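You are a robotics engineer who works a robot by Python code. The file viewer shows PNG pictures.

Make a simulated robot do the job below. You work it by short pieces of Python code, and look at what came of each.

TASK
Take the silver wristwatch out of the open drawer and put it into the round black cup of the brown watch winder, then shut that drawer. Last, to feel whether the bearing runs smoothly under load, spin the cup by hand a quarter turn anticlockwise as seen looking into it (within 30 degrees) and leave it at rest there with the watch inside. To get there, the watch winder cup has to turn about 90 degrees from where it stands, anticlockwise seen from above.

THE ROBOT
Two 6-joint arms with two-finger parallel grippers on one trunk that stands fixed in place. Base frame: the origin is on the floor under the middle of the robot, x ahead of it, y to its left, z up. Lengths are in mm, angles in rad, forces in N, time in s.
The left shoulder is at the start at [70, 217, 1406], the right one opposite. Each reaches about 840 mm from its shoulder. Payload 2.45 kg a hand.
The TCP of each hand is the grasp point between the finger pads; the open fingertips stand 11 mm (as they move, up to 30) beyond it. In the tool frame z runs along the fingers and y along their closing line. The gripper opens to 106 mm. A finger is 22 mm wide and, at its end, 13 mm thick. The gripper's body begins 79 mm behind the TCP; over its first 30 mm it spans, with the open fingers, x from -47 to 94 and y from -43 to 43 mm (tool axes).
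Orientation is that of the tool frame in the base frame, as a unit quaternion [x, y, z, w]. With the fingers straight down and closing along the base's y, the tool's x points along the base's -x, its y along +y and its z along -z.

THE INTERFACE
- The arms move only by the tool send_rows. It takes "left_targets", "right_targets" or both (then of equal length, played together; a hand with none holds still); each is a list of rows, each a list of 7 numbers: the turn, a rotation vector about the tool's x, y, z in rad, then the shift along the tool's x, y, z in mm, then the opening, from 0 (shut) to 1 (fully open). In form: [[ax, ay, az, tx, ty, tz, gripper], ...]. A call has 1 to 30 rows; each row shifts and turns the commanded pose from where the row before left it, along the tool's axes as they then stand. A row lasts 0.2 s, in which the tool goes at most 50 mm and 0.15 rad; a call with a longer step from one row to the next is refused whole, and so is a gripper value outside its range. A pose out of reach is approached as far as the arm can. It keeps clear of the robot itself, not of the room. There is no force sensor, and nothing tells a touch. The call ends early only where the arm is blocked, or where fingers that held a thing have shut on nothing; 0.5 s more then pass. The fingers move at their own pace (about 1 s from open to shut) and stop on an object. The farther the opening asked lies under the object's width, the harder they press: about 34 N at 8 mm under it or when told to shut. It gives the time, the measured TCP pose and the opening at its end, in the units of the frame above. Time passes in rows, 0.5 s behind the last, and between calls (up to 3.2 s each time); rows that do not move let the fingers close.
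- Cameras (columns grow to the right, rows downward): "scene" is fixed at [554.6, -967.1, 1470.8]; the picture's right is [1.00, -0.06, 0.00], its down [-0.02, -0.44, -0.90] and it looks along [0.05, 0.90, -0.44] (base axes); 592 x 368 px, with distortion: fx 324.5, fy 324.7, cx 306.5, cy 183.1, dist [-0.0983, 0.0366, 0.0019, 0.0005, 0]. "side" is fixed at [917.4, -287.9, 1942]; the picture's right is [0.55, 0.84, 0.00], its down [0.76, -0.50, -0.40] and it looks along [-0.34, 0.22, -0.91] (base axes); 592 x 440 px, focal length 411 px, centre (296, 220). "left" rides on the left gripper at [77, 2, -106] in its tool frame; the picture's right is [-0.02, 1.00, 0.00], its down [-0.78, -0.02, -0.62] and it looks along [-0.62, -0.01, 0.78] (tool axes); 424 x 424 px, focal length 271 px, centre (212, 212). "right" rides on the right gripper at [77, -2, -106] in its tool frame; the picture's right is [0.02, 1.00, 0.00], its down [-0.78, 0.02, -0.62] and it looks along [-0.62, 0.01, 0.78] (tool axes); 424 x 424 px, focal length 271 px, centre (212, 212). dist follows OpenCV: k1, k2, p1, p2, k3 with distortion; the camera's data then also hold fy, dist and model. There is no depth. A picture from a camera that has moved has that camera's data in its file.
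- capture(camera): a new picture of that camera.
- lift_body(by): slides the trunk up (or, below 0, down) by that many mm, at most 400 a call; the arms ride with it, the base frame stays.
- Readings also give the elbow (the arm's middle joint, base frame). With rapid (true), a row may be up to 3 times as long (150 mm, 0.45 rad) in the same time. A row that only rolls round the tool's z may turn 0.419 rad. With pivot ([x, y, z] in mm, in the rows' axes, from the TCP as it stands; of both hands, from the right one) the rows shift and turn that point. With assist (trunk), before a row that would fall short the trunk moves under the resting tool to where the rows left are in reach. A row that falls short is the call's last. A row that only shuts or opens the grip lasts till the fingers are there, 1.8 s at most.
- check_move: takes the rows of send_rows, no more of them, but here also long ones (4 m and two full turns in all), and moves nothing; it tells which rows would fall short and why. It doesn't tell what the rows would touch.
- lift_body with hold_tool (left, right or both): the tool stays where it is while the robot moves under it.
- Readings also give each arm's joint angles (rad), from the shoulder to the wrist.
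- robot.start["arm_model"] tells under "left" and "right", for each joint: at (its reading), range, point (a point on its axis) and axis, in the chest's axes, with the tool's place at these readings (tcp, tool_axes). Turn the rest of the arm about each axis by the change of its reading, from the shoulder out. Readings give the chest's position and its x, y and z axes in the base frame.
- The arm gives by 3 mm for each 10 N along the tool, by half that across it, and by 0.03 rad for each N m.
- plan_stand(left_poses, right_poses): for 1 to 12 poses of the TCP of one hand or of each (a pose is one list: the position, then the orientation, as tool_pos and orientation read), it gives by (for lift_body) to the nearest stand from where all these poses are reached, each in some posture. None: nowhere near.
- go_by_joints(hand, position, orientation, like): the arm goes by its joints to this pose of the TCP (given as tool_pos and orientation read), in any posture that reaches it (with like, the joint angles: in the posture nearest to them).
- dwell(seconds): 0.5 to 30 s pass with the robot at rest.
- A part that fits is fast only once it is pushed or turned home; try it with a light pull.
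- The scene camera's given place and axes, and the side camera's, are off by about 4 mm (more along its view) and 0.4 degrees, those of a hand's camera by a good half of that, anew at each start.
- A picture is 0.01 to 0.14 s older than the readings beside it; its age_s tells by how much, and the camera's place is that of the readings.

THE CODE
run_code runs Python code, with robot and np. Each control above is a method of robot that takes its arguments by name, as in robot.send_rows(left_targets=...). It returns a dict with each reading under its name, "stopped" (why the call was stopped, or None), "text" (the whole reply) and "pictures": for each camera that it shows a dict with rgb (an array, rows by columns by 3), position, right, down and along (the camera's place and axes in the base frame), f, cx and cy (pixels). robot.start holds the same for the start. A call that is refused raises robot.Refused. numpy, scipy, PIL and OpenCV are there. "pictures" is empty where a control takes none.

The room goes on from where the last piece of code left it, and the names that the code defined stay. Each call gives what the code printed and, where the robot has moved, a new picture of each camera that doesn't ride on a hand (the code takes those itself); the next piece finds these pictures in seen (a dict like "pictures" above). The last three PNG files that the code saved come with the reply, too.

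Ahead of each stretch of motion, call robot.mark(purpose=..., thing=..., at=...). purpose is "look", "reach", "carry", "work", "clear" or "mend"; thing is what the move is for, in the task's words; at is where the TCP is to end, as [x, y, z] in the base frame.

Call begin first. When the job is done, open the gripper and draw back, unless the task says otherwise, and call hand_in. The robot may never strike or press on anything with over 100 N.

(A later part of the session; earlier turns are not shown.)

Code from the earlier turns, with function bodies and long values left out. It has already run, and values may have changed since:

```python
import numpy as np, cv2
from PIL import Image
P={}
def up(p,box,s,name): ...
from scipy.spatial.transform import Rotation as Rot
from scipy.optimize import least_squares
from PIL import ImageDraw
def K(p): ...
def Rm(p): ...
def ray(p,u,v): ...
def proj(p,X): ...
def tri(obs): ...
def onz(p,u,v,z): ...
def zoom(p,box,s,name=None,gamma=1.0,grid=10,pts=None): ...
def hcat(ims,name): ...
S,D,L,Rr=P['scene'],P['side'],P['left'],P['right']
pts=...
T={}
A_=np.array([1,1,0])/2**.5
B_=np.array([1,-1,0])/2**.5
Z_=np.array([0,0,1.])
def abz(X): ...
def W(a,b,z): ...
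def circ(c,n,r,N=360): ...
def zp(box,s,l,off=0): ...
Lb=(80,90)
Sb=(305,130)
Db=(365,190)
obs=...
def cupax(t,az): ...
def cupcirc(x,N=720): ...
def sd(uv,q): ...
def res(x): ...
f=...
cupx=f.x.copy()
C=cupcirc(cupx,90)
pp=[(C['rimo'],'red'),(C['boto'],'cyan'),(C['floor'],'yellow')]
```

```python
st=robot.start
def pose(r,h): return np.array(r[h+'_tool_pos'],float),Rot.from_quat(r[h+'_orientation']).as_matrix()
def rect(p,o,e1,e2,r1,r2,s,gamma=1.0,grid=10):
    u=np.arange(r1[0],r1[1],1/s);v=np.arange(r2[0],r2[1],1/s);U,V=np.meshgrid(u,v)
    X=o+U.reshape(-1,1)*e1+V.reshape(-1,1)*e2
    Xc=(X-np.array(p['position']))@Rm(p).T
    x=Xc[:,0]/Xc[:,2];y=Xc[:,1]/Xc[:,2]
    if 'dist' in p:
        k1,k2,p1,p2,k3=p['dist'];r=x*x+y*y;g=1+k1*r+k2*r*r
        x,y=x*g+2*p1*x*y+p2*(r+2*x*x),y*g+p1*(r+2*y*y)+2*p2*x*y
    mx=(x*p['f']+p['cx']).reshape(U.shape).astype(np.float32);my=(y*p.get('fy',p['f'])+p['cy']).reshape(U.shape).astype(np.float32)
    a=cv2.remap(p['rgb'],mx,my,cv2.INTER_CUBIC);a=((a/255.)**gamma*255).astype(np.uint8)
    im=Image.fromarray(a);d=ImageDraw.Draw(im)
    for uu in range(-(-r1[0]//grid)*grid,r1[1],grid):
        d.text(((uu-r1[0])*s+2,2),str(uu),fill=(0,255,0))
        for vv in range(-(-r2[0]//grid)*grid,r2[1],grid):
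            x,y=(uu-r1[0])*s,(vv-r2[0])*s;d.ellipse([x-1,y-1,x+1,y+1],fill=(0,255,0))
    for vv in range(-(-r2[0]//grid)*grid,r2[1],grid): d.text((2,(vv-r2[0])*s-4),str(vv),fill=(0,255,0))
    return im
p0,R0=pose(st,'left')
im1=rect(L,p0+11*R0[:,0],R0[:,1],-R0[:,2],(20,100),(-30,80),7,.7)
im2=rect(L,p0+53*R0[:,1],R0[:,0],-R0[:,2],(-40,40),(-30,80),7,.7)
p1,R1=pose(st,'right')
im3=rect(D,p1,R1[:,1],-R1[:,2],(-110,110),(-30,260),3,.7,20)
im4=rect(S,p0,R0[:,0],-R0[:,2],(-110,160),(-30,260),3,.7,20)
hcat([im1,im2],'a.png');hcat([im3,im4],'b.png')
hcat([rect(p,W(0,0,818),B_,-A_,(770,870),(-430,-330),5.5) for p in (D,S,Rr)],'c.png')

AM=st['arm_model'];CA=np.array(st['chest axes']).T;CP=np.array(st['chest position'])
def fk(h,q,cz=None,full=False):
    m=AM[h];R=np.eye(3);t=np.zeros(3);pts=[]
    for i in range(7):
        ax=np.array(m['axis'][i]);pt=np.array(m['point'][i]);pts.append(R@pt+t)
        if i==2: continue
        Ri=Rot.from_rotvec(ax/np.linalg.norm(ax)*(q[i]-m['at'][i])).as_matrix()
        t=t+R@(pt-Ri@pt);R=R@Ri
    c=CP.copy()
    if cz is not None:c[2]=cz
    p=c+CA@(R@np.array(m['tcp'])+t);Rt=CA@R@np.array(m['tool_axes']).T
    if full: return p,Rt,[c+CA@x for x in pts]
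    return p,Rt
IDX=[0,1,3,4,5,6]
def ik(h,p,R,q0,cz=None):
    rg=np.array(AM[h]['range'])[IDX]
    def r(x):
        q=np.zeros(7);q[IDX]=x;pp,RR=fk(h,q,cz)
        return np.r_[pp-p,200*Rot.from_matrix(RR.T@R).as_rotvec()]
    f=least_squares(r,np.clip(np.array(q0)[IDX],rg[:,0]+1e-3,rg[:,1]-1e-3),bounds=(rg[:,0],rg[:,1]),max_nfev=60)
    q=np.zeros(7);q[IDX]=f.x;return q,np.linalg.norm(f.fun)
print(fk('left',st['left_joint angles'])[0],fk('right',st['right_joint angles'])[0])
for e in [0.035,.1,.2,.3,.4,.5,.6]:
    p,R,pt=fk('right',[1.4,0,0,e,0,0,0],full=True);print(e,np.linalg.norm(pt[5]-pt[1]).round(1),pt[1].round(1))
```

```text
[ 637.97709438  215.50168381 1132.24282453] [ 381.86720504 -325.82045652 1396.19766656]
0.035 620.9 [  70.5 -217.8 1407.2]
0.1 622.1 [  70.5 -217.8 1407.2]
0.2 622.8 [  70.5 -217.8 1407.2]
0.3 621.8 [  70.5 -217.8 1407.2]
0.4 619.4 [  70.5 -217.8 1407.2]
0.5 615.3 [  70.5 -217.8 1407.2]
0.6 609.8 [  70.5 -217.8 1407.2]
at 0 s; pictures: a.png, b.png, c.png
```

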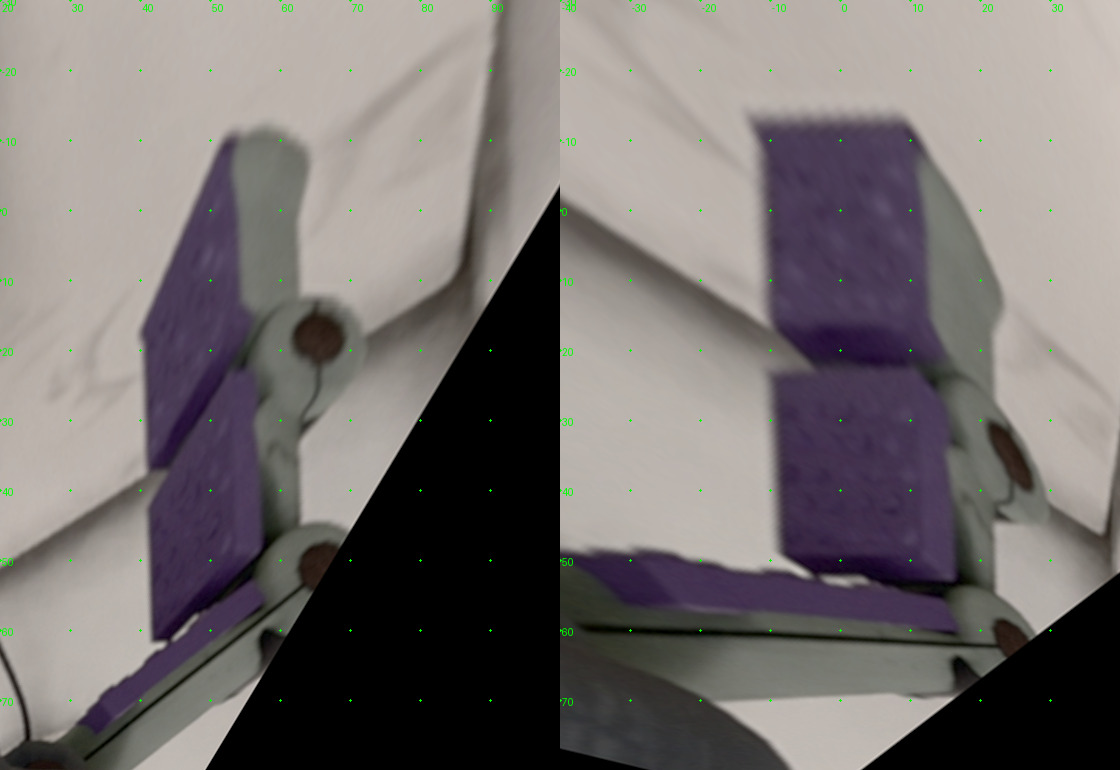

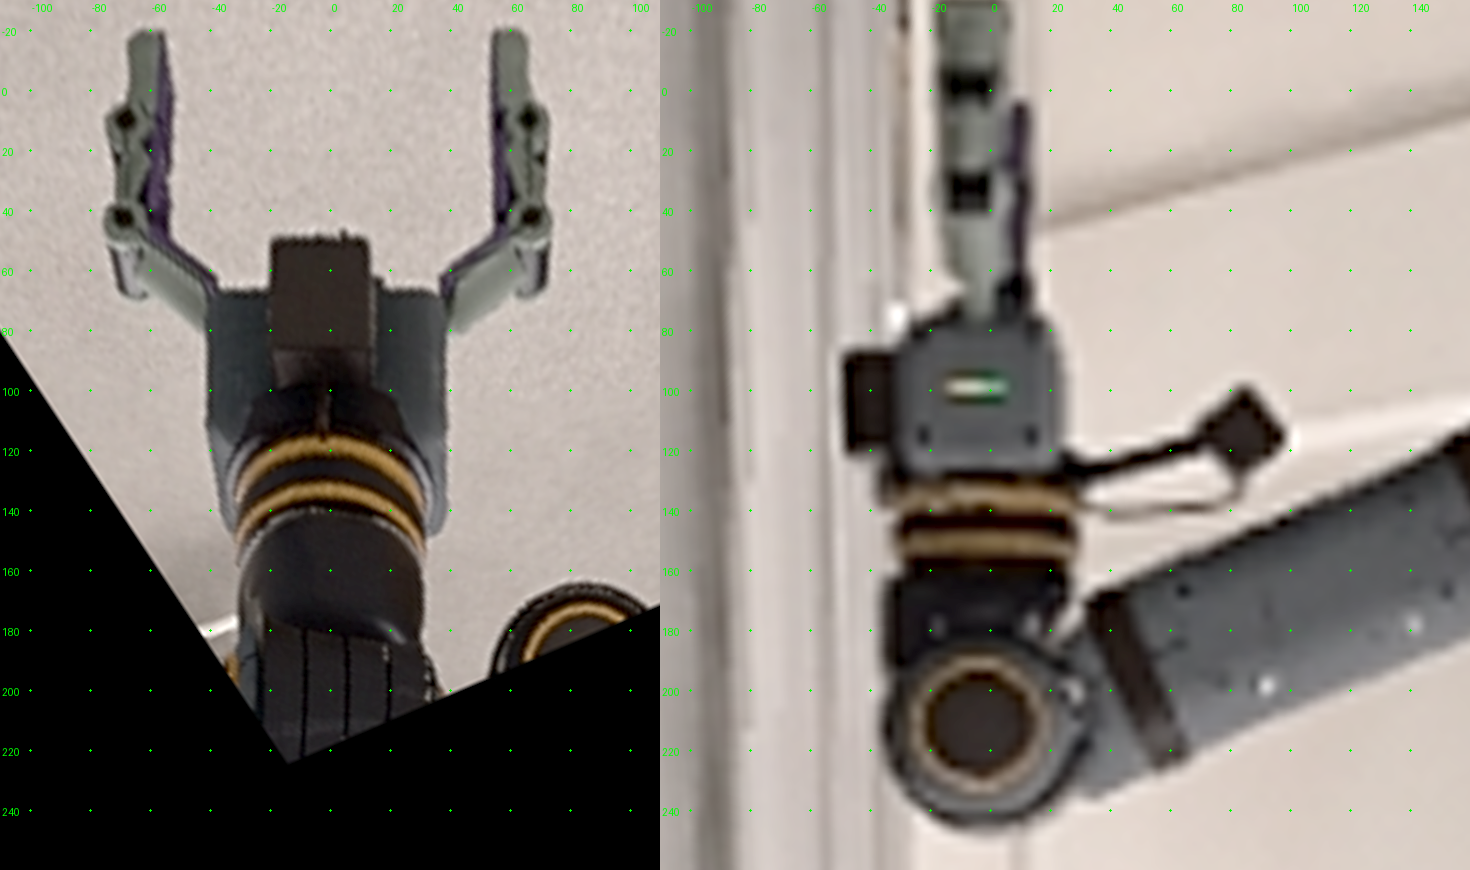

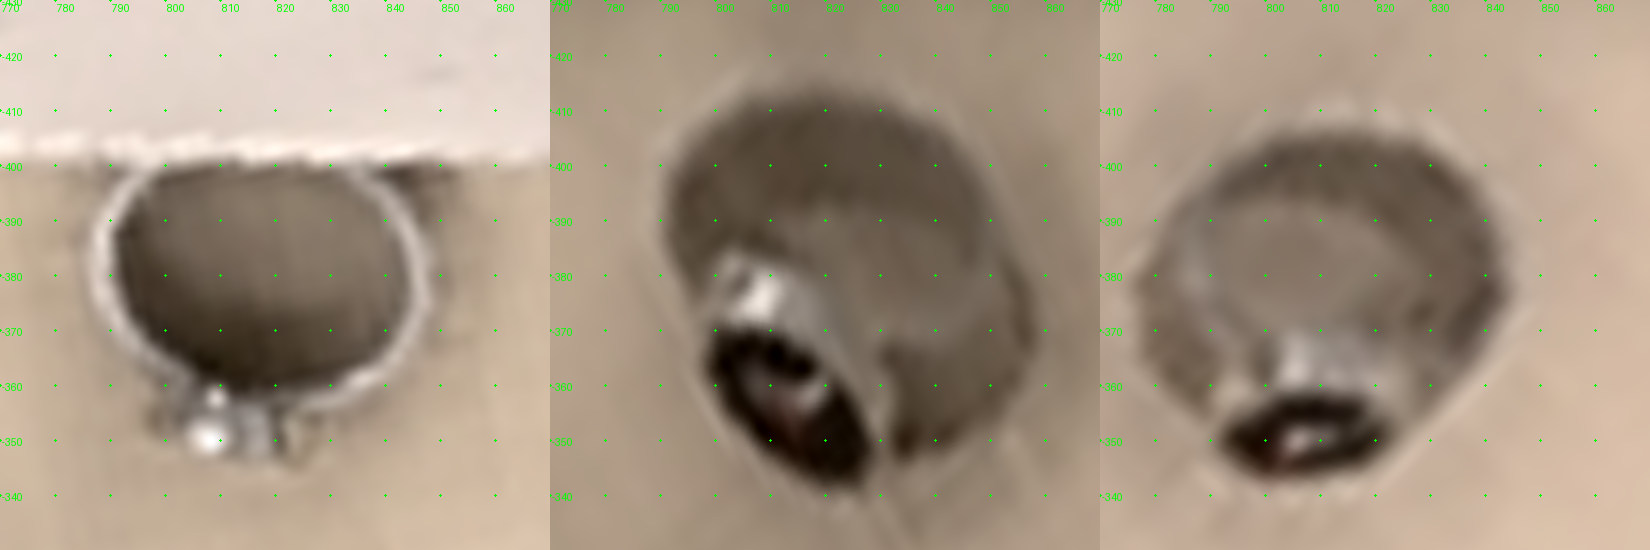

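```python
print('right cabinet corner',onz(Rr,82,60,0),onz(D,115,418,0))
print('drawer left wall top',abz(tri([(S,312.5,283),(D,211,298.5),(Rr,208.5,140)])[0]))
print('clip top',abz(tri([(S,354,274),(D,260,329),(Rr,228,182)])[0]))
def Rtool(az,th,up=True):
    az,th=np.radians([az,th]);u=np.array([np.cos(az),np.sin(az),0])
    z=np.sin(th)*u-np.cos(th)*Z_; x=np.cos(th)*u+np.sin(th)*Z_
    if not up:x=-x
    return np.array([x,np.cross(z,x),z]).T
def quat(R): return Rot.from_matrix(R).as_quat().tolist()
def allik(h,p,R,cz,n=25):
    rg=np.array(AM[h]['range']);rs=np.random.RandomState(0);out=[];best=1e9
    for i in range(n):
        q,e=ik(h,p,R,rg[:,0]+rs.rand(7)*(rg[:,1]-rg[:,0]),cz);best=min(best,e)
        if e<.5 and not any(np.abs(q-o).max()<.05 for o in out): out.append(q)
    return [o.round(2) for o in out] or best
case=W(353,809,813)
CZ=1030
for az,th in [(-40,48),(-40,50),(-42,50),(-42,52),(-45,54)]:
    R=Rtool(az,th);p=case+11*R[:,0]-29.5*R[:,2]
    w=p-217*R[:,2]
    print(az,th,p.round(),np.linalg.norm(w-[70.5,-217.8,CZ]).round(),allik('right',p,R,CZ,12))
    print(robot.plan_stand(right_poses=[list(p)+quat(R)])['text'][:300])
```

```text
right cabinet corner [ 560.50237161 -956.04619072    0.        ] [ 546.9835994  -967.74000354    0.        ]
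drawer left wall top [182.50426022 654.56874734 867.3       ]
clip top [318.55160492 703.21769389 838.1       ]
-40 48 [ 811. -313.  841.] 618.0 [array([ 1.27, -0.01,  0.  ,  0.44, -0.58, -1.09, -2.32])]
by: None
-40 50 [ 810. -312.  840.] 614.0 [array([ 1.22, -0.02,  0.  ,  0.52, -0.61, -1.09, -2.32])]
by: None
-42 50 [ 810. -312.  840.] 618.0 [array([ 1.27, -0.03,  0.  ,  0.43, -0.65, -1.08, -2.26])]
by: None
-42 52 [ 809. -311.  840.] 615.0 [array([ 1.21, -0.04,  0.  ,  0.51, -0.68, -1.08, -2.26])]
by: None
-45 54 [ 809. -310.  839.] 619.0 [array([ 1.25, -0.05,  0.  ,  0.42, -0.77, -1.06, -2.14])]
by: None
at 0 s; pictures: scene, side
```

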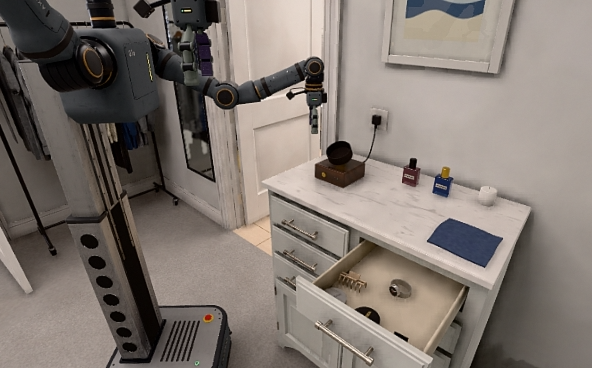

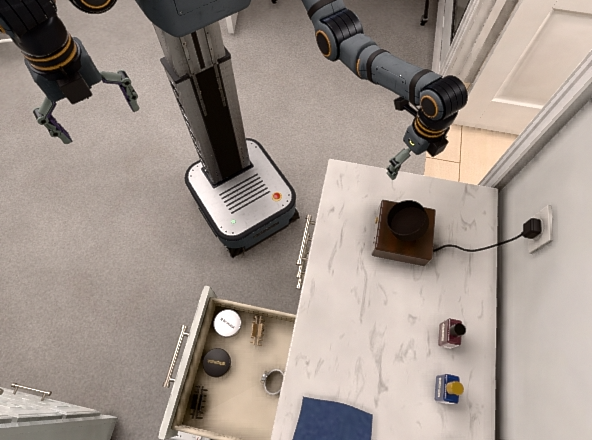

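```python
import time
t0=time.time()
for az,th,upc in [(-40,55,True),(-35,50,True),(-35,55,True),(-30,50,True),(-30,55,True),(-20,55,True),(-10,55,True),(-40,50,False),(-35,55,False),(-10,55,False)]:
    R=Rtool(az,th);p=case+11*R[:,0]-29.5*R[:,2];R=Rtool(az,th,upc)
    w=p-217*R[:,2]
    print(az,th,upc,np.linalg.norm((w-[70.5,-217.8,CZ])[:2]).round(),robot.plan_stand(right_poses=[list(p)+quat(R)])['text'][:300],round(time.time()-t0))
def row(p0,R0,p1,R1,g):
    return list(Rot.from_matrix(R0.T@R1).as_rotvec())+list(R0.T@(p1-p0))+[g]
# probe the straight-arm limit with the left arm (nothing moves)
p0,R0=pose(st,'left')
for d in [605,612,618,622,626,632]:
    R=Rtool(0,45,False);p=np.array([70.5+d,216,1380])+217*R[:,2]
    r=robot.check_move(left_targets=[row(p0,R0,p,R,1)])
    print(d,r['text'])
```

```text
-40 55 True 602.0 by: None 0
-35 50 True 602.0 by: None 0
-35 55 True 591.0 by: None 1
-30 50 True 594.0 by: None 1
-30 55 True 582.0 by: -400.0 1
-20 55 True 569.0 by: -400.0 1
-10 55 True 563.0 by: -300.0 1
-40 50 False 612.0 by: None 1
-35 55 False 591.0 by: None 2
-10 55 False 563.0 by: -400.0 2
605 every row is in reach
612 every row is in reach
618 every row is in reach
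622 every row is in reach
626 every row is in reach
632 left hand would fall short: row 1 (row 1: the arm is stretched; short by 14.0 mm and 0.052 rad; no clear posture reaches the last pose from here; with assist the robot looks for a place from which the rows are in reach)
at 0 s; pictures: scene, side
```

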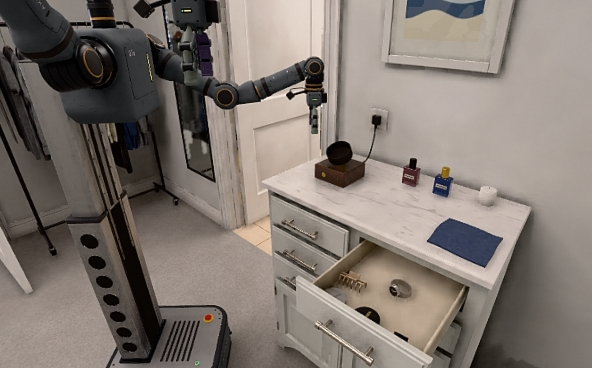

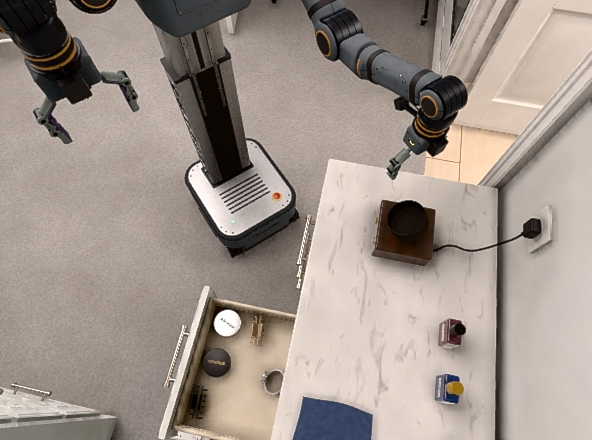

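```python
print('wall',abz(onz(D,498,188.5,940)))
cupC=cupx[:3].copy()
def cupframe(t=29.5):
    t=np.radians(t);n=-np.sin(t)*A_+np.cos(t)*Z_;s=np.cos(t)*A_+np.sin(t)*Z_;return n,s
cn,cs=cupframe()
def Rplace(psi,th):
    u=Rot.from_rotvec(cn*np.radians(psi)).apply(cs);th=np.radians(th)
    z=np.sin(th)*u-np.cos(th)*cn;x=np.cos(th)*u+np.sin(th)*cn
    return np.array([x,np.cross(z,x),z]).T,u
def Rspin(ang,t=29.5):
    n,s=cupframe(t);x=Rot.from_rotvec(n*np.radians(ang)).apply(-B_);z=-n
    return np.array([x,np.cross(z,x),z]).T
CZ0=1406.8;CZ1=CZ0-385;CZ2=CZ1+200
Rg=Rtool(-41,52);pg=case+11*Rg[:,0]-29.5*Rg[:,2]
ppre=W(312,690,919)
print('pre',allik('right',ppre,Rg,CZ1,12));print('grasp',allik('right',pg,Rg,CZ1,12))
for psi in [-10,0,10,20,30]:
    R,u=Rplace(psi,47);v=np.cross(cn,u)
    cc=cupC-14*cn+3*u-17*v;p=cc+11*R[:,0]-29.5*R[:,2]
    print('place',psi,abz(p).round(),allik('right',p,R,CZ2,16),allik('right',p+55*cn,R,CZ2,16))
for az,th in [(10,65),(25,65),(25,75),(40,75)]:
    R=Rtool(az,th)
    print('push',az,th,[allik('right',W(a,700,845)-29*R[:,2],R,CZ2,14) for a in (140,412)])
psb=np.array([670,310,1040.])
for cz in (CZ0,CZ1): print('standby',allik('left',psb,Rspin(0,33),cz,12))
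for ang in (0,90): print('spin',allik('left',cupC-3*cn,Rspin(ang),CZ2,12),allik('left',cupC+60*cn,Rspin(ang),CZ2,12))
```

```text
wall [883.10834139 213.02368517 940.        ]
pre [array([ 0.9 , -0.16,  0.  ,  1.39, -0.71, -1.55, -2.6 ])]
grasp [array([ 1.2 , -0.03,  0.  ,  0.56, -0.65, -1.1 , -2.3 ])]
place -10 [ 600.  426. 1064.] 27.709181679597116 30.62217501996166
place 0 [ 603.  429. 1065.] 7.7248391755932575 10.692408624264653
place 10 [ 605.  430. 1067.] [array([ 0.82, -0.36,  0.  ,  1.01, -2.42,  0.89, -1.04]), array([ 0.82, -0.36,  0.  ,  1.01,  0.72, -0.89,  2.1 ])] [array([ 0.79, -0.37,  0.  ,  1.23,  0.63, -1.04,  2.23])]
place 20 [ 608.  431. 1068.] [array([ 0.94, -0.31,  0.  ,  0.83, -2.25,  0.96, -1.26]), array([ 0.94, -0.31,  0.  ,  0.84,  0.89, -0.96,  1.88])] [array([ 0.89, -0.31,  0.  ,  1.09,  0.79, -1.11,  2.05])]
place 30 [ 611.  432. 1070.] [array([ 1.13, -0.26,  0.  ,  0.54,  1.05, -1.02,  1.63])] [array([ 1.02, -0.26,  0.  ,  0.89,  0.93, -1.17,  1.85])]
push 10 65 [[array([-0.21,  0.81,  0.  ,  1.66, -2.01,  0.31, -0.36]), array([-0.21,  0.81,  0.  ,  1.66,  1.13, -0.31,  2.78])], [array([ 0.52,  0.05,  0.  ,  1.04, -2.69,  0.47, -0.45]), array([ 0.52,  0.05,  0.  ,  1.04,  0.45, -0.47,  2.69])]]
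push 25 65 [[array([-0.1 ,  0.85,  0.  ,  1.46, -1.27,  0.56, -1.18]), array([-0.1 ,  0.85,  0.  ,  1.46,  1.87, -0.56,  1.97])], [array([ 0.63,  0.15,  0.  ,  0.87, -2.12,  0.63, -1.04]), array([ 0.62,  0.15,  0.  ,  0.87,  1.02, -0.63,  2.1 ])]]
push 25 75 [[array([-0.1 ,  0.78,  0.  ,  1.35, -0.85,  0.57, -1.63]), array([-0.1 ,  0.78,  0.  ,  1.36,  2.29, -0.57,  1.51])], [array([ 0.61,  0.16,  0.  ,  0.77, -1.64,  0.54, -1.5 ]), array([ 0.61,  0.16,  0.  ,  0.77,  1.5 , -0.54,  1.64])]]
push 40 75 [[array([ 0.15,  0.74,  0.  ,  1.02,  2.17, -1.03,  1.43])], np.float64(8.824045431943471)]
standby [array([ 0.61,  0.02,  0.  ,  1.18, -0.38, -1.37, -0.8 ])]
standby 1.7041740259621643
spin [array([ 1.22, -0.26,  0.  ,  0.72, -0.52, -1.64, -0.67])] [array([ 1.25, -0.31,  0.  ,  0.84, -0.56, -1.79, -0.71])]
spin [array([ 1.22, -0.26,  0.  ,  0.72, -0.52, -1.64,  0.9 ])] [array([ 1.25, -0.31,  0.  ,  0.84, -0.56, -1.79,  0.86])]
at 0 s; pictures: none, as the robot has not moved
```

```python
from scipy.spatial.transform import Slerp
cur=st
def show(r):
    global cur
    cur=r
    print('stopped:',r['stopped'],'clock',r['clock'],'chest',r['chest position'])
    for h in ('left','right'):
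        print(h,'abz',abz(r[h+'_tool_pos']).round(1),r[h+'_tool_pos'],r[h+'_orientation'],'gap',r[h+'_finger_gap'],r[h+'_joint angles'])
def rows_from(p0,R0,poses,g):
    out=[];g=np.broadcast_to(g,len(poses))
    for (p,R),gg in zip(poses,g):
        out.append([float(x) for x in row(p0,R0,p,R,gg)]);p0,R0=p,R
    return out
def ease(n,k=1.0):
    t=np.arange(1,n+1)/n;return (1-k)*t+k*(3*t**2-2*t**3)
def bez(ctrl,R0,R1,n,k=.7):
    sl=Slerp([0,1],Rot.from_matrix([R0,R1]));out=[]
    for t in np.clip(ease(n,k),0,1):
        c=[np.array(x,float) for x in ctrl]
        while len(c)>1:c=[a*(1-t)+b*t for a,b in zip(c,c[1:])]
        out.append((c[0],sl(t).as_matrix()))
    return out
psb=np.array([668,308,1058.]);Rsb=Rspin(0,44)
print([allik('left',psb,Rsb,cz,8) for cz in (CZ0,CZ1)])
p0,R0=pose(cur,'left')
rows=rows_from(p0,R0,bez([p0,psb],R0,Rsb,10),1.0)
ck=robot.check_move(left_targets=rows)['text'];print(ck,max(np.linalg.norm(r[:3]) for r in rows))
assert 'every row' in ck
robot.mark(purpose='clear',thing='watch winder cup',at=psb.tolist())
show(robot.send_rows(left_targets=rows))
dz=cur['chest position'][2]-CZ1
robot.mark(purpose='reach',thing='silver wristwatch',at=pg.round().tolist())
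try:
    show(robot.go_by_joints(hand='right',position=(ppre+dz*Z_).tolist(),orientation=quat(Rg),like=[0.9,-0.16,0,1.39,-0.71,-1.55,-2.6]))
except robot.Refused as e: print('refused',e)
```

```text
[[array([ 0.51, -0.03,  0.  ,  1.31, -0.58, -1.27, -0.76])], [array([ 1.26, -0.03,  0.  ,  1.32, -0.58, -1.92, -1.15])]]
every row is in reach 0.14475085275546604
stopped: None clock 2.6 chest [4.4, -1.9, 1406.8]
left abz [ 689.6  253.2 1058.5] [666.7, 308.6, 1058.5] [0.353, 0.857, 0.346, 0.144] gap 106.2 [0.496, -0.037, 0.0, 1.346, -0.574, -1.286, -0.77]
right abz [  41.9  501.1 1392.8] [384.0, -324.7, 1392.8] [0.0, 1.0, 0.001, 0.0] gap 106.0 [0.136, 2.553, 0.0, 1.988, 2.545, -1.36, 0.232]
refused it found no way there; nothing moved
at 3 s; pictures: scene, side
```

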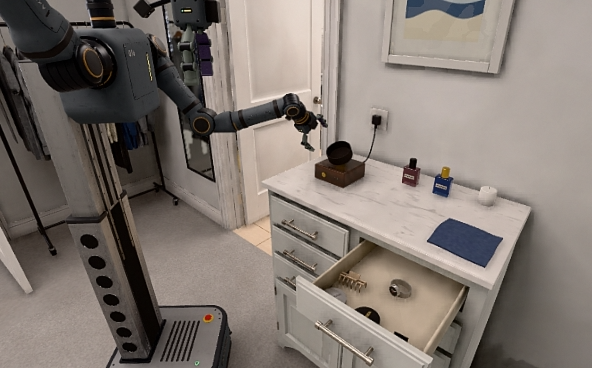

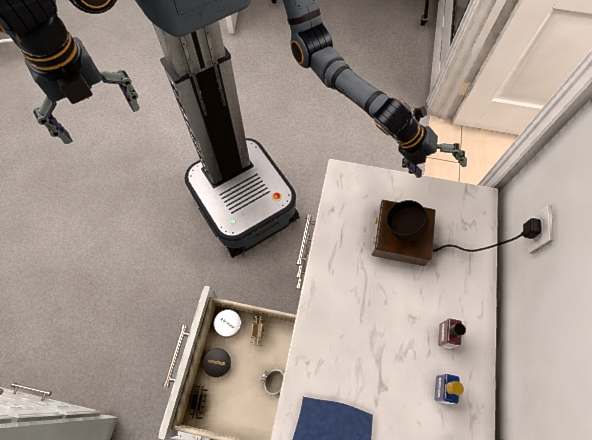

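```python
q0=np.array(cur['right_joint angles']);q1=np.array([0.9,-0.16,0,1.39,-0.71,-1.55,-2.6])
def jl(q0,q1,n=21,h='right',cz=None):
    ps=np.array([fk(h,q0+(q1-q0)*t,cz)[0] for t in np.linspace(0,1,n)])
    a,b=ps[0],ps[-1];d=b-a;t=np.clip((ps-a)@d/(d@d),0,1)
    return ps,np.linalg.norm(ps-a-t[:,None]*d,axis=1).max(),min(a[2],b[2])-ps[:,2].min(),np.linalg.norm(np.diff(ps,axis=0),axis=1).sum()
ps,dev,sink,ln=jl(q0,q1,11);print(ps.round(),dev,sink,ln)
p0,R0=pose(cur,'right')
print(robot.check_move(right_targets=[row(p0,R0,ppre+dz*Z_,Rg,1)])['text'])
# via posture just past the shoulder's fold, for the shortest tool path
from scipy.optimize import minimize
rg=np.array(AM['right']['range'])
for j2 in (1.2,0.8,0.4,0.0):
    def cost(x):
        q=np.array([x[0],j2,0,x[1],x[2],x[3],-1.4])
        _,d1,s1,l1=jl(q0,q,9);_,d2,s2,l2=jl(q,q1,7)
        return l1+l2+5*max(0,d1-150)+5*max(0,s1-30)
    f=minimize(cost,[.3,2.1,1,-1.3],bounds=[(-1,2),(.5,2.35),(-2.7,2.7),(-1.9,.9)],method='L-BFGS-B',options=dict(maxiter=25))
    x=f.x;q=np.array([x[0],j2,0,x[1],x[2],x[3],-1.4]);p,R,pt=fk('right',q,full=True)
    print(q.round(2),p.round(),R[:,2].round(2),pt[5].round(),np.round(jl(q0,q)[1:]),np.round(jl(q,q1)[1:]))
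```

```text
[[ 382. -325. 1396.]
 [ 415. -387. 1402.]
 [ 451. -445. 1398.]
 [ 489. -493. 1384.]
 [ 527. -528. 1361.]
 [ 567. -543. 1332.]
 [ 607. -534. 1301.]
 [ 645. -499. 1276.]
 [ 678. -440. 1265.]
 [ 701. -362. 1273.]
 [ 708. -270. 1305.]] 246.30853212565933 40.62148611714019 665.9803866841587
right hand would fall short: row 1 (row 1: joint 2 at its end (1 is at the shoulder); short by 340.0 mm and 2.496 rad; another posture of the arm reaches the last pose; with assist the robot looks for a place from which the rows are in reach)
[ 0.64  1.2   0.    1.87  2.11 -1.79 -1.4 ] [ 419. -284. 1392.] [ 0.1   0.69 -0.72] [ 398. -434. 1548.] [13.  1. 82.] [ 66.  26. 371.]
[ 0.78  0.8   0.    1.85  1.57 -1.9  -1.4 ] [ 499. -259. 1371.] [ 0.3   0.59 -0.75] [ 434. -388. 1533.] [ 52.   7. 205.] [ 28.  13. 251.]
[ 0.58  0.4   0.    1.97  0.39 -1.54 -1.4 ] [ 635. -290. 1321.] [ 0.83  0.02 -0.55] [ 454. -295. 1440.] [103.  18. 361.] [ 37.   9. 114.]
[ 0.41  0.    0.    2.02 -0.36 -1.22 -1.4 ] [ 643. -291. 1303.] [ 0.89 -0.33 -0.31] [ 450. -218. 1371.] [117.  31. 403.] [18. 12. 80.]
at 3 s; pictures: scene, side
```

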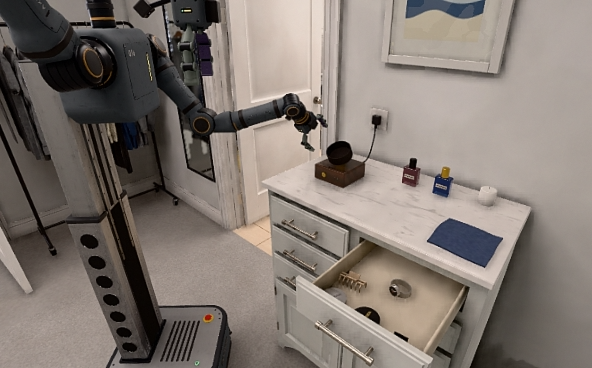

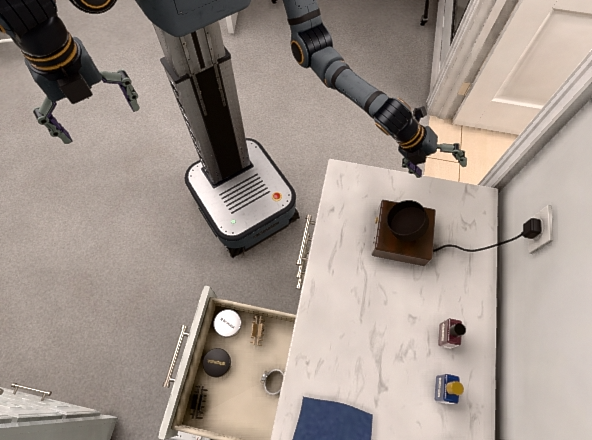

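```python
for x,y,z,az,th in [(660,-290,1340,-41,52),(620,-290,1340,-41,52),(660,-320,1340,-41,52),(660,-320,1340,-30,52),(680,-320,1330,-25,52),(660,-300,1340,-25,55),(690,-320,1330,-30,55),(700,-320,1330,-20,55)]:
    R=Rtool(az,th);q,e=ik('right',np.array([x,y,z]),R,q1)
    print((x,y,z,az,th),abz([x,y,z-385]).round(),q.round(2),round(e,1),np.round(jl(q0,q)[1:]))
```

```text
(660, -290, 1340, -41, 52) [262. 672. 955.] [ 0.85 -0.13  0.    1.64 -0.68 -1.69 -2.74] 0.0 [203.  38. 550.]
(620, -290, 1340, -41, 52) [233. 643. 955.] [ 0.76 -0.16  0.    1.82 -0.72 -1.76 -2.81] 0.0 [178.  36. 488.]
(660, -320, 1340, -41, 52) [240. 693. 955.] [ 0.85 -0.03  0.    1.65 -0.58 -1.7  -2.73] 0.0 [188.  29. 521.]
(660, -320, 1340, -30, 52) [240. 693. 955.] [ 0.81  0.06  0.    1.73 -0.35 -1.7  -2.84] 0.0 [161.  23. 473.]
(680, -320, 1330, -25, 52) [255. 707. 945.] [ 0.81  0.1   0.    1.68 -0.24 -1.63 -2.87] 0.0 [163.  18. 487.]
(660, -300, 1340, -25, 55) [255. 679. 955.] [ 0.76  0.03  0.    1.8  -0.33 -1.64 -2.9 ] 0.0 [155.  27. 463.]
(690, -320, 1330, -30, 55) [262. 714. 945.] [ 0.82  0.04  0.    1.63 -0.38 -1.56 -2.81] 0.0 [176.  22. 516.]
(700, -320, 1330, -20, 55) [269. 721. 945.] [ 0.81  0.14  0.    1.64 -0.15 -1.52 -2.91] 0.0 [162.  16. 497.]
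at 3 s; pictures: none, as the robot has not moved
```

```python
pv=np.array([668,-300,1330.]);Rv=Rtool(-31,53);q,e=ik('right',pv,Rv,q1);print(q.round(2),np.round(jl(q0,q)[1:]))
robot.mark(purpose='reach',thing='silver wristwatch',at=pg.round().tolist())
try:
    show(robot.go_by_joints(hand='right',position=pv.tolist(),orientation=quat(Rv),like=q.tolist()))
except robot.Refused as e: print('refused',e)
```

```text
[ 0.79 -0.03  0.    1.71 -0.45 -1.64 -2.83] [175.  26. 503.]
refused it found no way there; nothing moved
at 3 s; pictures: scene, side
```

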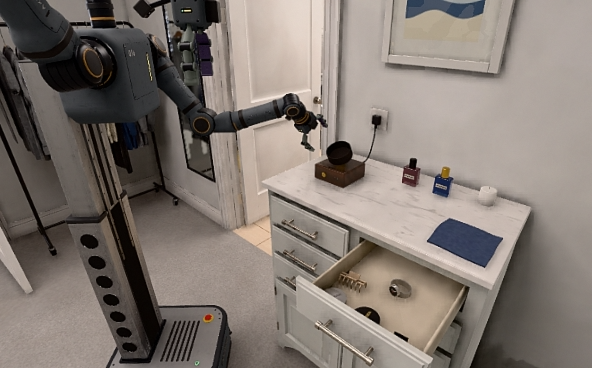

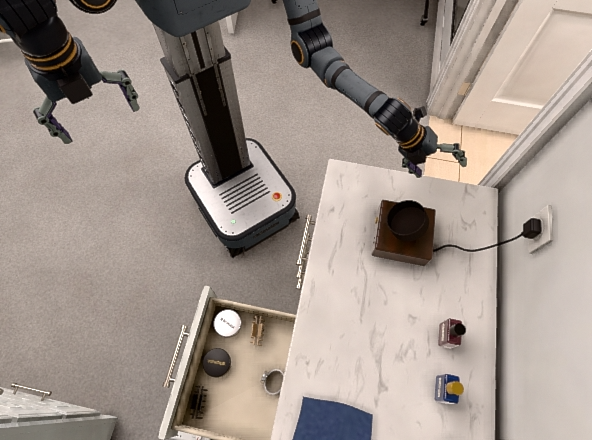

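```python
cands=[]
for x,y,z,az,th in [(640,-310,1335,-22,53),(610,-310,1335,-12,52),(580,-310,1335,0,50),(560,-310,1340,15,45),(520,-300,1350,35,42)]:
    R=Rtool(az,th);q,e=ik('right',np.array([x,y,z]),R@Rot.from_rotvec([0,0,0]).as_matrix(),q1)
    if e>.5 or q[6]<-2.5:
        q,e=ik('right',np.array([x,y,z]),R@Rot.from_rotvec([0,0,1.2]).as_matrix(),[.8,.2,0,1.8,0,-1.6,-1.8]);q[6]=-2.4
    cands.append(q)
cands+= [np.array([0.78,0.8,0,1.85,1.57,-1.8,-1.4]),np.array([0.64,1.2,0,1.87,2.11,-1.75,-1.0])]
for q in cands:
    p,R=fk('right',q);print(q.round(2),p.round(),np.round(jl(q0,q)[1:]))
    try:
        show(robot.go_by_joints(hand='right',position=p.tolist(),orientation=quat(R),like=q.tolist()));break
    except robot.Refused as e: print('refused',e)
```

```text
[ 0.72  0.12  0.    1.88 -0.19 -1.71 -2.4 ] [ 640. -310. 1335.] [137.  23. 420.]
refused it found no way there; nothing moved
[ 0.65  0.31  0.    2.02  0.14 -1.77 -2.4 ] [ 610. -310. 1335.] [112.  25. 357.]
refused it found no way there; nothing moved
[ 0.58  0.61  0.    2.09  0.58 -1.72 -2.4 ] [ 580. -310. 1335.] [ 89.  22. 298.]
stopped: None clock 5.6 chest [4.7, -1.9, 1406.8]
left abz [ 689.   252.2 1058.1] [665.5, 308.9, 1058.1] [0.353, 0.857, 0.346, 0.144] gap 106.2 [0.494, -0.035, 0.0, 1.349, -0.572, -1.288, -0.77]
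right abz [ 191.3  629.2 1334.5] [580.2, -309.6, 1334.5] [0.883, -0.203, 0.411, -0.096] gap 106.0 [-0.178, 2.519, 0.0, 2.105, 1.253, -0.307, -1.344]
at 6 s; pictures: scene, side
```

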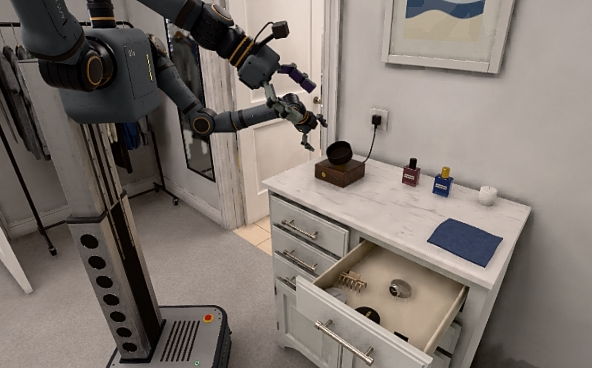

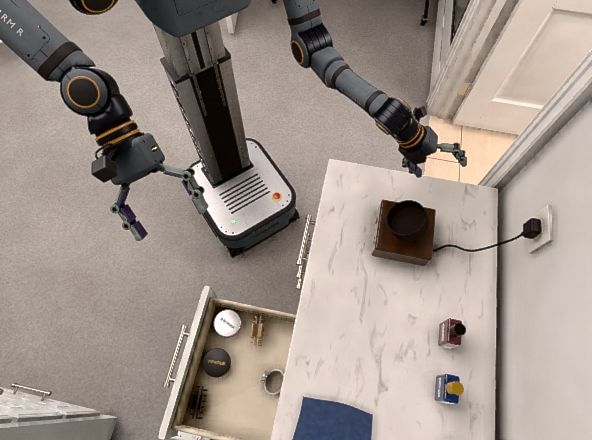

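```python
print(cur['text'])
q0=np.array(cur['right_joint angles'])
for x,y,z,az,th in [(708,-268,1304,-41,52),(680,-280,1340,-41,52),(668,-300,1330,-31,53),(640,-310,1335,-22,53),(640,-280,1335,-15,60),(660,-260,1380,-15,60),(680,-260,1420,-25,60),(620,-260,1380,0,60)]:
    R=Rtool(az,th);q,e=ik('right',np.array([x,y,z]),R,q1)
    print((x,y,z,az,th),abz([x,y,z-385]).round(),q.round(2),round(e,1),np.round(jl(q0,q)[1:]))
# would rows carry the arm over the shoulder's fold?
p0,R0=pose(cur,'right')
q,e=ik('right',np.array([640,-290,1335]),Rtool(-22,53),q1)
ps=[fk('right',q0+(q-q0)*t) for t in ease(24,0)]
rows=rows_from(p0,R0,ps,1.0)
print(np.array([p for p,R in ps]).round()[::3])
print(robot.check_move(right_targets=rows)['text'])
```

```text
clock: 5.6
left_tool_pos: [665.5, 308.9, 1058.1]
left_orientation: [0.353, 0.857, 0.346, 0.144]
left_finger_gap: 106.2
left_joint angles: [0.494, -0.035, 0.0, 1.349, -0.572, -1.288, -0.77]
left_elbow: [235.1, 203.9, 1156.8]
right_tool_pos: [580.2, -309.6, 1334.5]
right_orientation: [0.883, -0.203, 0.411, -0.096]
right_finger_gap: 106.0
right_joint angles: [-0.178, 2.519, 0.0, 2.105, 1.253, -0.307, -1.344]
right_elbow: [142.0, -391.0, 1637.2]
trunk travel left (down, up): [-879.0, 61.0]
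chest position: [4.7, -1.9, 1406.8]
chest axes: [[1.0, 0.0, -0.0029], [0.0, 1.0, 0.0006], [0.0029, -0.0006, 1.0]]
(708, -268, 1304, -41, 52) [311. 690. 919.] [ 0.89 -0.16  0.    1.4  -0.7  -1.55 -2.6 ] 0.0 [279.  21. 713.]
(680, -280, 1340, -41, 52) [283. 679. 955.] [ 0.9  -0.15  0.    1.53 -0.69 -1.66 -2.7 ] 0.0 [259.  18. 627.]
(668, -300, 1330, -31, 53) [260. 684. 945.] [ 0.79 -0.03  0.    1.71 -0.45 -1.64 -2.83] 0.0 [216.   8. 498.]
(640, -310, 1335, -22, 53) [233. 672. 950.] [ 0.72  0.12  0.    1.88 -0.19 -1.71 -2.91] 0.0 [174.   3. 385.]
(640, -280, 1335, -15, 60) [255. 651. 950.] [ 0.62  0.07  0.    1.98 -0.16 -1.57 -2.98] 0.0 [132.   4. 319.]
(660, -260, 1380, -15, 60) [283. 651. 995.] [ 0.78 -0.02  0.    1.87 -0.24 -1.62 -3.  ] 4.9 [167.   0. 404.]
(680, -260, 1420, -25, 60) [ 297.  665. 1035.] [ 0.95 -0.13  0.    1.69 -0.5  -1.62 -2.95] 0.0 [224.   0. 529.]
(620, -260, 1380, 0, 60) [255. 622. 995.] [ 0.69  0.27  0.    2.05  0.26 -1.68 -3.  ] 4.1 [113.   0. 284.]
[[ 581. -328. 1351.]
 [ 589. -381. 1380.]
 [ 594. -428. 1393.]
 [ 600. -461. 1391.]
 [ 607. -474. 1376.]
 [ 619. -462. 1355.]
 [ 632. -420. 1337.]
 [ 641. -350. 1330.]]
every row is in reach
at 6 s; pictures: scene, side
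```

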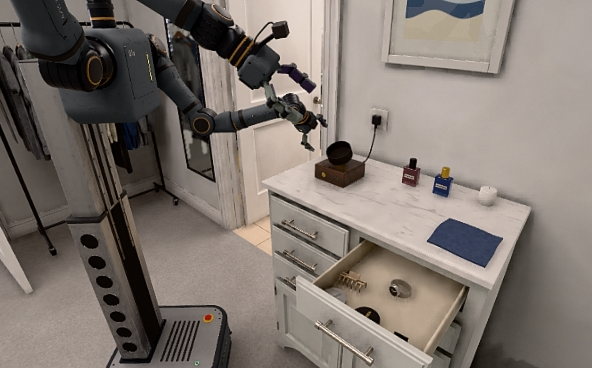

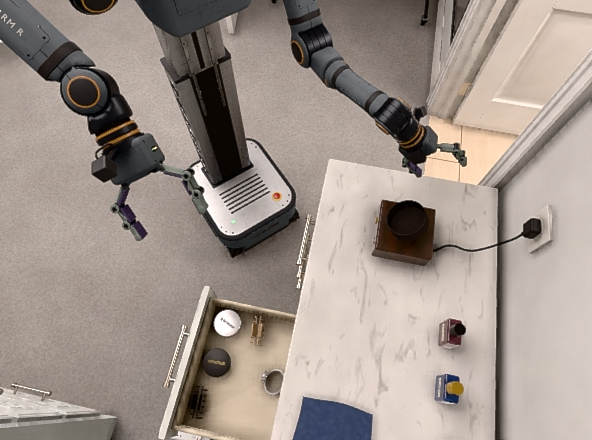

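```python
ppre=W(318,695,922)
q1,e=ik('right',ppre+dz*Z_,Rg,q1);print(q1.round(2),e)
def jpath(x,ts):
    qa=np.zeros(7);qb=np.zeros(7);qa[IDX]=x[:6];qb[IDX]=x[6:]
    return [(1-t)**3*q0+3*t*(1-t)**2*qa+3*t*t*(1-t)*qb+t**3*q1 for t in ts]
def resid(x):
    qs=jpath(x,np.linspace(0,1,13));ps=[fk('right',q) for q in qs];r=[]
    for (a,Ra),(b,Rb),u,v in zip(ps,ps[1:],qs,qs[1:]):
        r+=list(b-a)+list(230*Rot.from_matrix(Ra.T@Rb).as_rotvec())+list(40*(v-u))+[2000*max(0,v[3]-2.3),2000*max(0,-1.85-v[5]),2000*max(0,-2.85-v[6])]
    return r
f=least_squares(resid,np.r_[(q0+(q1-q0)/3)[IDX],(q0+2*(q1-q0)/3)[IDX]],max_nfev=25)
qs=jpath(f.x,ease(30,.35));ps=[fk('right',q) for q in qs]
for q,(p,R) in list(zip(qs,ps))[::3]:print(q.round(2),p.round(),R[:,2].round(2))
rows=rows_from(p0,R0,ps,np.interp(np.arange(30),[0,14,26,29],[1,1,42/106,42/106]))
print(max(np.linalg.norm(r[:3]) for r in rows),max(np.linalg.norm(r[3:6]) for r in rows))
print(robot.check_move(right_targets=rows)['text'])
```

```text
[ 0.93 -0.16  0.    1.35 -0.7  -1.53 -2.59] 1.7912559074247287e-13
[-0.15  2.39  0.    2.12  1.22 -0.38 -1.41] [ 572. -322. 1335.] [ 0.78  0.   -0.63]
[-0.03  1.96  0.    2.16  1.09 -0.62 -1.63] [ 561. -346. 1323.] [ 0.81  0.02 -0.59]
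[ 0.1   1.52  0.    2.18  0.93 -0.87 -1.87] [ 564. -351. 1315.] [ 0.85  0.02 -0.53]
[ 0.23  1.11  0.    2.17  0.73 -1.11 -2.1 ] [ 580. -347. 1314.] [ 0.88 -0.01 -0.48]
[ 0.37  0.75  0.    2.11  0.5  -1.32 -2.32] [ 602. -340. 1315.] [ 0.88 -0.07 -0.47]
[ 0.5   0.46  0.    2.02  0.25 -1.48 -2.49] [ 626. -330. 1314.] [ 0.85 -0.14 -0.51]
[ 0.63  0.23  0.    1.9   0.01 -1.59 -2.6 ] [ 648. -316. 1310.] [ 0.79 -0.21 -0.57]
[ 0.73  0.07  0.    1.75 -0.23 -1.63 -2.66] [ 668. -301. 1306.] [ 0.72 -0.29 -0.63]
[ 0.82 -0.04  0.    1.59 -0.44 -1.62 -2.66] [ 687. -287. 1305.] [ 0.65 -0.38 -0.65]
[ 0.89 -0.12  0.    1.44 -0.61 -1.57 -2.62] [ 705. -274. 1306.] [ 0.61 -0.47 -0.64]
0.04041823937540069 15.428563810666006
right hand would fall short: row 7 (row 7: the arm can't take that pose from this posture; short by 3.0 mm and 0.035 rad; another posture of the arm reaches the last pose; with assist the robot looks for a place from which the rows are in reach)
at 6 s; pictures: scene, side
```

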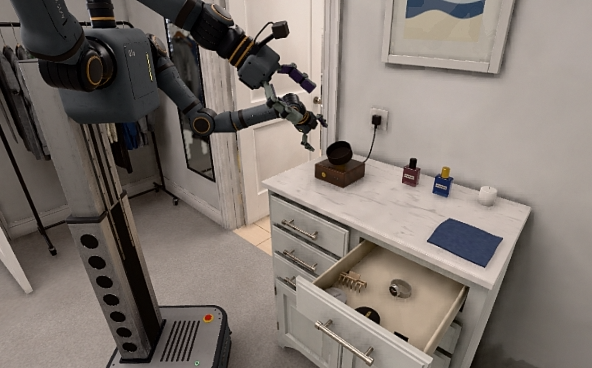

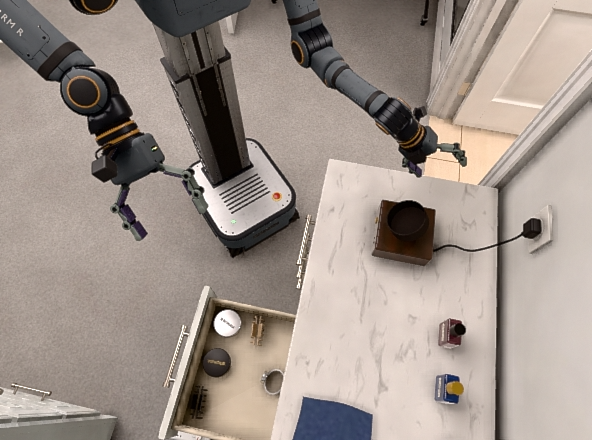

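```python
robot.mark(purpose='reach',thing='silver wristwatch',at=pg.round().tolist())
for i in (22,20,18,16,15):
    q=qs[i];p,R=ps[i];print(q.round(2),p.round(),np.round(jl(q0,q)[1:]))
    try:
        show(robot.go_by_joints(hand='right',position=p.tolist(),orientation=quat(R),like=q.tolist()));break
    except robot.Refused as e: print('refused',e)
```

```text
[ 0.76  0.03  0.    1.7  -0.3  -1.63 -2.66] [ 675. -296. 1305.] [211.   5. 504.]
refused it found no way there; nothing moved
[ 0.7   0.12  0.    1.8  -0.15 -1.62 -2.64] [ 662. -306. 1307.] [184.   2. 426.]
refused it found no way there; nothing moved
[ 0.63  0.23  0.    1.9   0.01 -1.59 -2.6 ] [ 648. -316. 1310.] [154.   0. 349.]
refused it found no way there; nothing moved
[ 0.55  0.38  0.    1.98  0.17 -1.52 -2.53] [ 633. -326. 1313.] [123.   0. 277.]
refused it found no way there; nothing moved
[ 0.5   0.46  0.    2.02  0.25 -1.48 -2.49] [ 626. -330. 1314.] [108.   0. 244.]
refused it found no way there; nothing moved
at 6 s; pictures: scene, side
```

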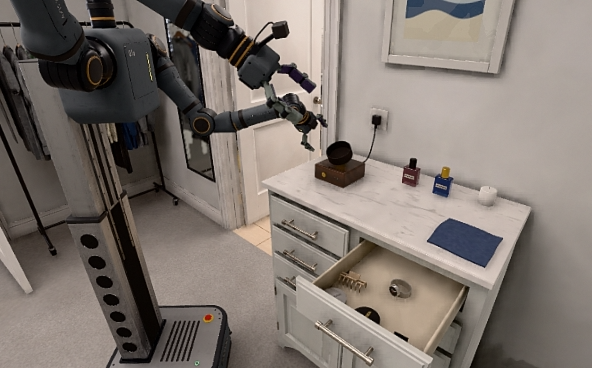

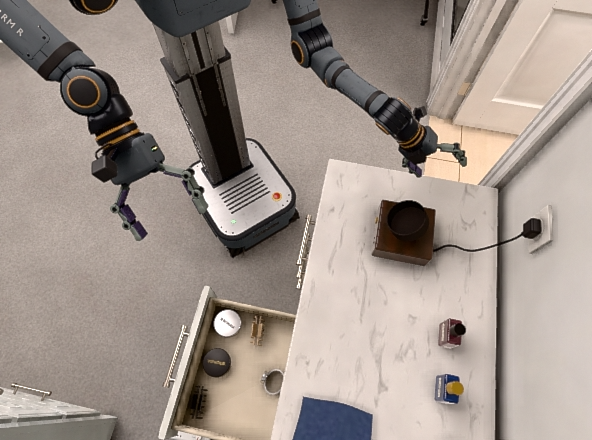

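```python
xo=f.x.copy()
qv,e=ik('right',np.array([640,-290,1335]),Rtool(-22,53),q1)
from scipy.ndimage import gaussian_filter1d
def lin2(n,n1):
    Q=np.array([q0+(qv-q0)*t for t in np.arange(0,n1+1)/n1]+[qv+(q1-qv)*t for t in np.arange(1,n-n1+1)/(n-n1)])
    Qs=gaussian_filter1d(Q,1.0,axis=0,mode='nearest');Qs[-1]=q1
    return Qs[1:]
Qo=np.array(jpath(xo,ease(30,.35)));Ql=lin2(30,24)
G=np.interp(np.arange(30),[0,14,26,29],[1,1,42/106,42/106])
var={}
for lam in (0,.2,.4,.6,.8,1.0):
    Q=Qo*(1-lam)+Ql*lam;ps=[fk('right',q) for q in Q]
    rows=rows_from(p0,R0,ps,G);var[lam]=rows
    print(lam,min(p[1] for p,R in ps).round(),round(max(np.linalg.norm(r[:3]) for r in rows),3),round(max(np.linalg.norm(r[3:6]) for r in rows)),robot.check_move(right_targets=rows)['text'][:150])
```

```text
0 -351.0 0.04 15 right hand would fall short: row 7 (row 7: the arm can't take that pose from this posture; short by 3.0 mm and 0.035 rad; another posture of the arm r
0.2 -372.0 0.037 16 every row is in reach
0.4 -399.0 0.04 18 every row is in reach
0.6 -425.0 0.045 20 every row is in reach
0.8 -451.0 0.057 23 every row is in reach
1.0 -474.0 0.069 27 every row is in reach
at 6 s; pictures: scene, side
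```

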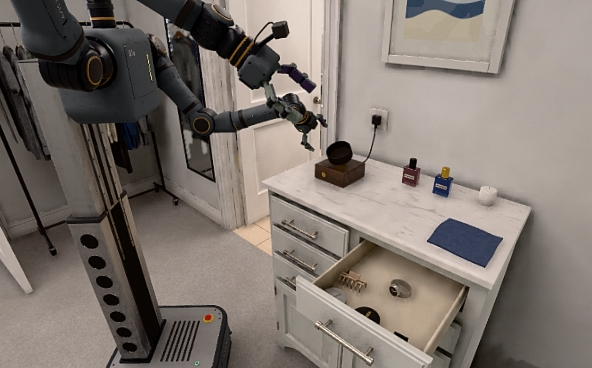

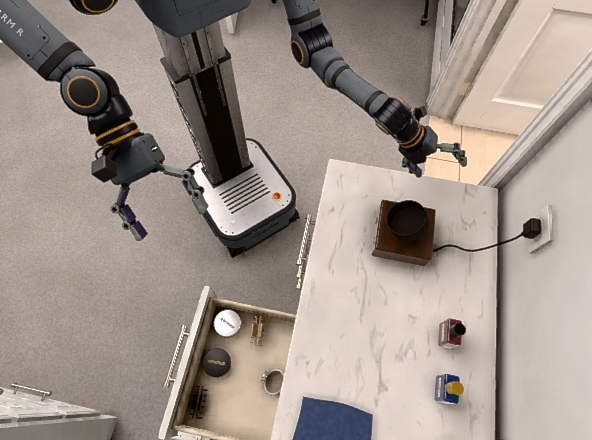

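```python
robot.mark(purpose='reach',thing='silver wristwatch',at=pg.round().tolist())
show(robot.send_rows(right_targets=var[0.6]))
print(cur['text'][:400])
```

```text
stopped: None clock 12.4 chest [5.9, -0.5, 1406.1]
left abz [ 689.4  251.8 1057.9] [665.5, 309.4, 1057.9] [0.353, 0.857, 0.346, 0.145] gap 106.2 [0.49, -0.035, 0.0, 1.354, -0.572, -1.288, -0.77]
right abz [ 317.6  694.2 1307.8] [715.4, -266.3, 1307.8] [0.842, -0.313, 0.41, 0.155] gap 42.2 [0.916, -0.162, 0.0, 1.379, -0.707, -1.546, -2.604]
clock: 12.4
left_tool_pos: [665.5, 309.4, 1057.9]
left_orientation: [0.353, 0.857, 0.346, 0.145]
left_finger_gap: 106.2
left_joint angles: [0.49, -0.035, 0.0, 1.354, -0.572, -1.288, -0.77]
left_elbow: [236.7, 205.5, 1156.9]
right_tool_pos: [715.4, -266.3, 1307.8]
right_orientation: [0.842, -0.313, 0.41, 0.155]
right_finger_gap: 42.2
right_joint angles: [0.916, -0.162, 0.0, 1.379, -0.707, -1.546, -
at 12 s; pictures: scene, side
```

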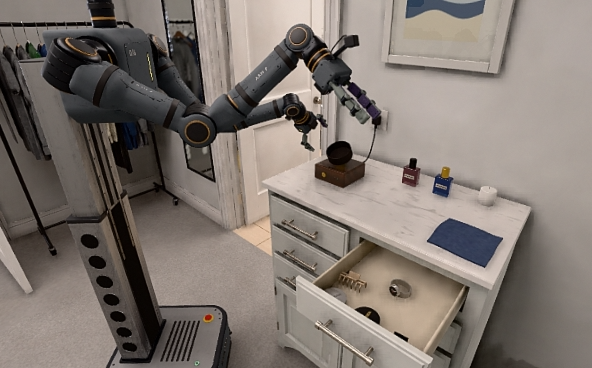

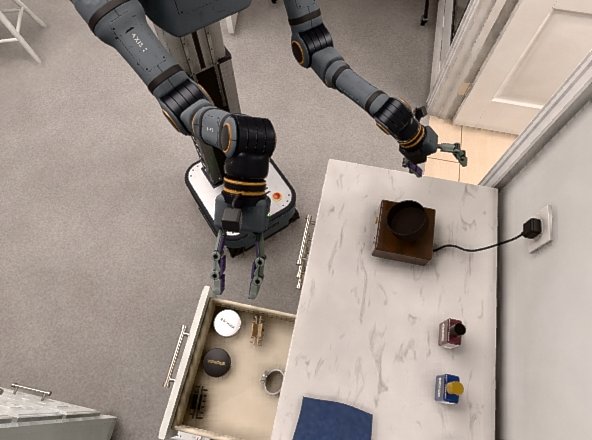

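```python
def cap(c): return robot.capture(camera=c)['pictures'][c]
Rhi=cap('right');Shi=cap('scene');Dhi=cap('side');curhi=cur
robot.mark(purpose='reach',thing='silver wristwatch',at=pg.round().tolist())
show(robot.lift_body(by=-385,hold_tool='left'))
R1p=cap('right')
hcat([zoom(Rhi,(0,0,424,424),2,grid=0),zoom(R1p,(0,0,424,424),2,grid=0,pts=[(case,'red')])],'a.png')
```

```text
stopped: None clock 18.8 chest [4.4, 0.6, 1022.8]
left abz [ 688.8  251.4 1059.1] [664.8, 309.3, 1059.1] [0.353, 0.857, 0.346, 0.145] gap 106.2 [1.251, -0.035, 0.0, 1.344, -0.583, -1.939, -1.152]
right abz [316.6 694.8 923.4] [715.2, -267.4, 923.4] [0.842, -0.313, 0.411, 0.155] gap 42.2 [0.916, -0.162, 0.0, 1.375, -0.705, -1.543, -2.602]
at 19 s; pictures: scene, side, a.png
```

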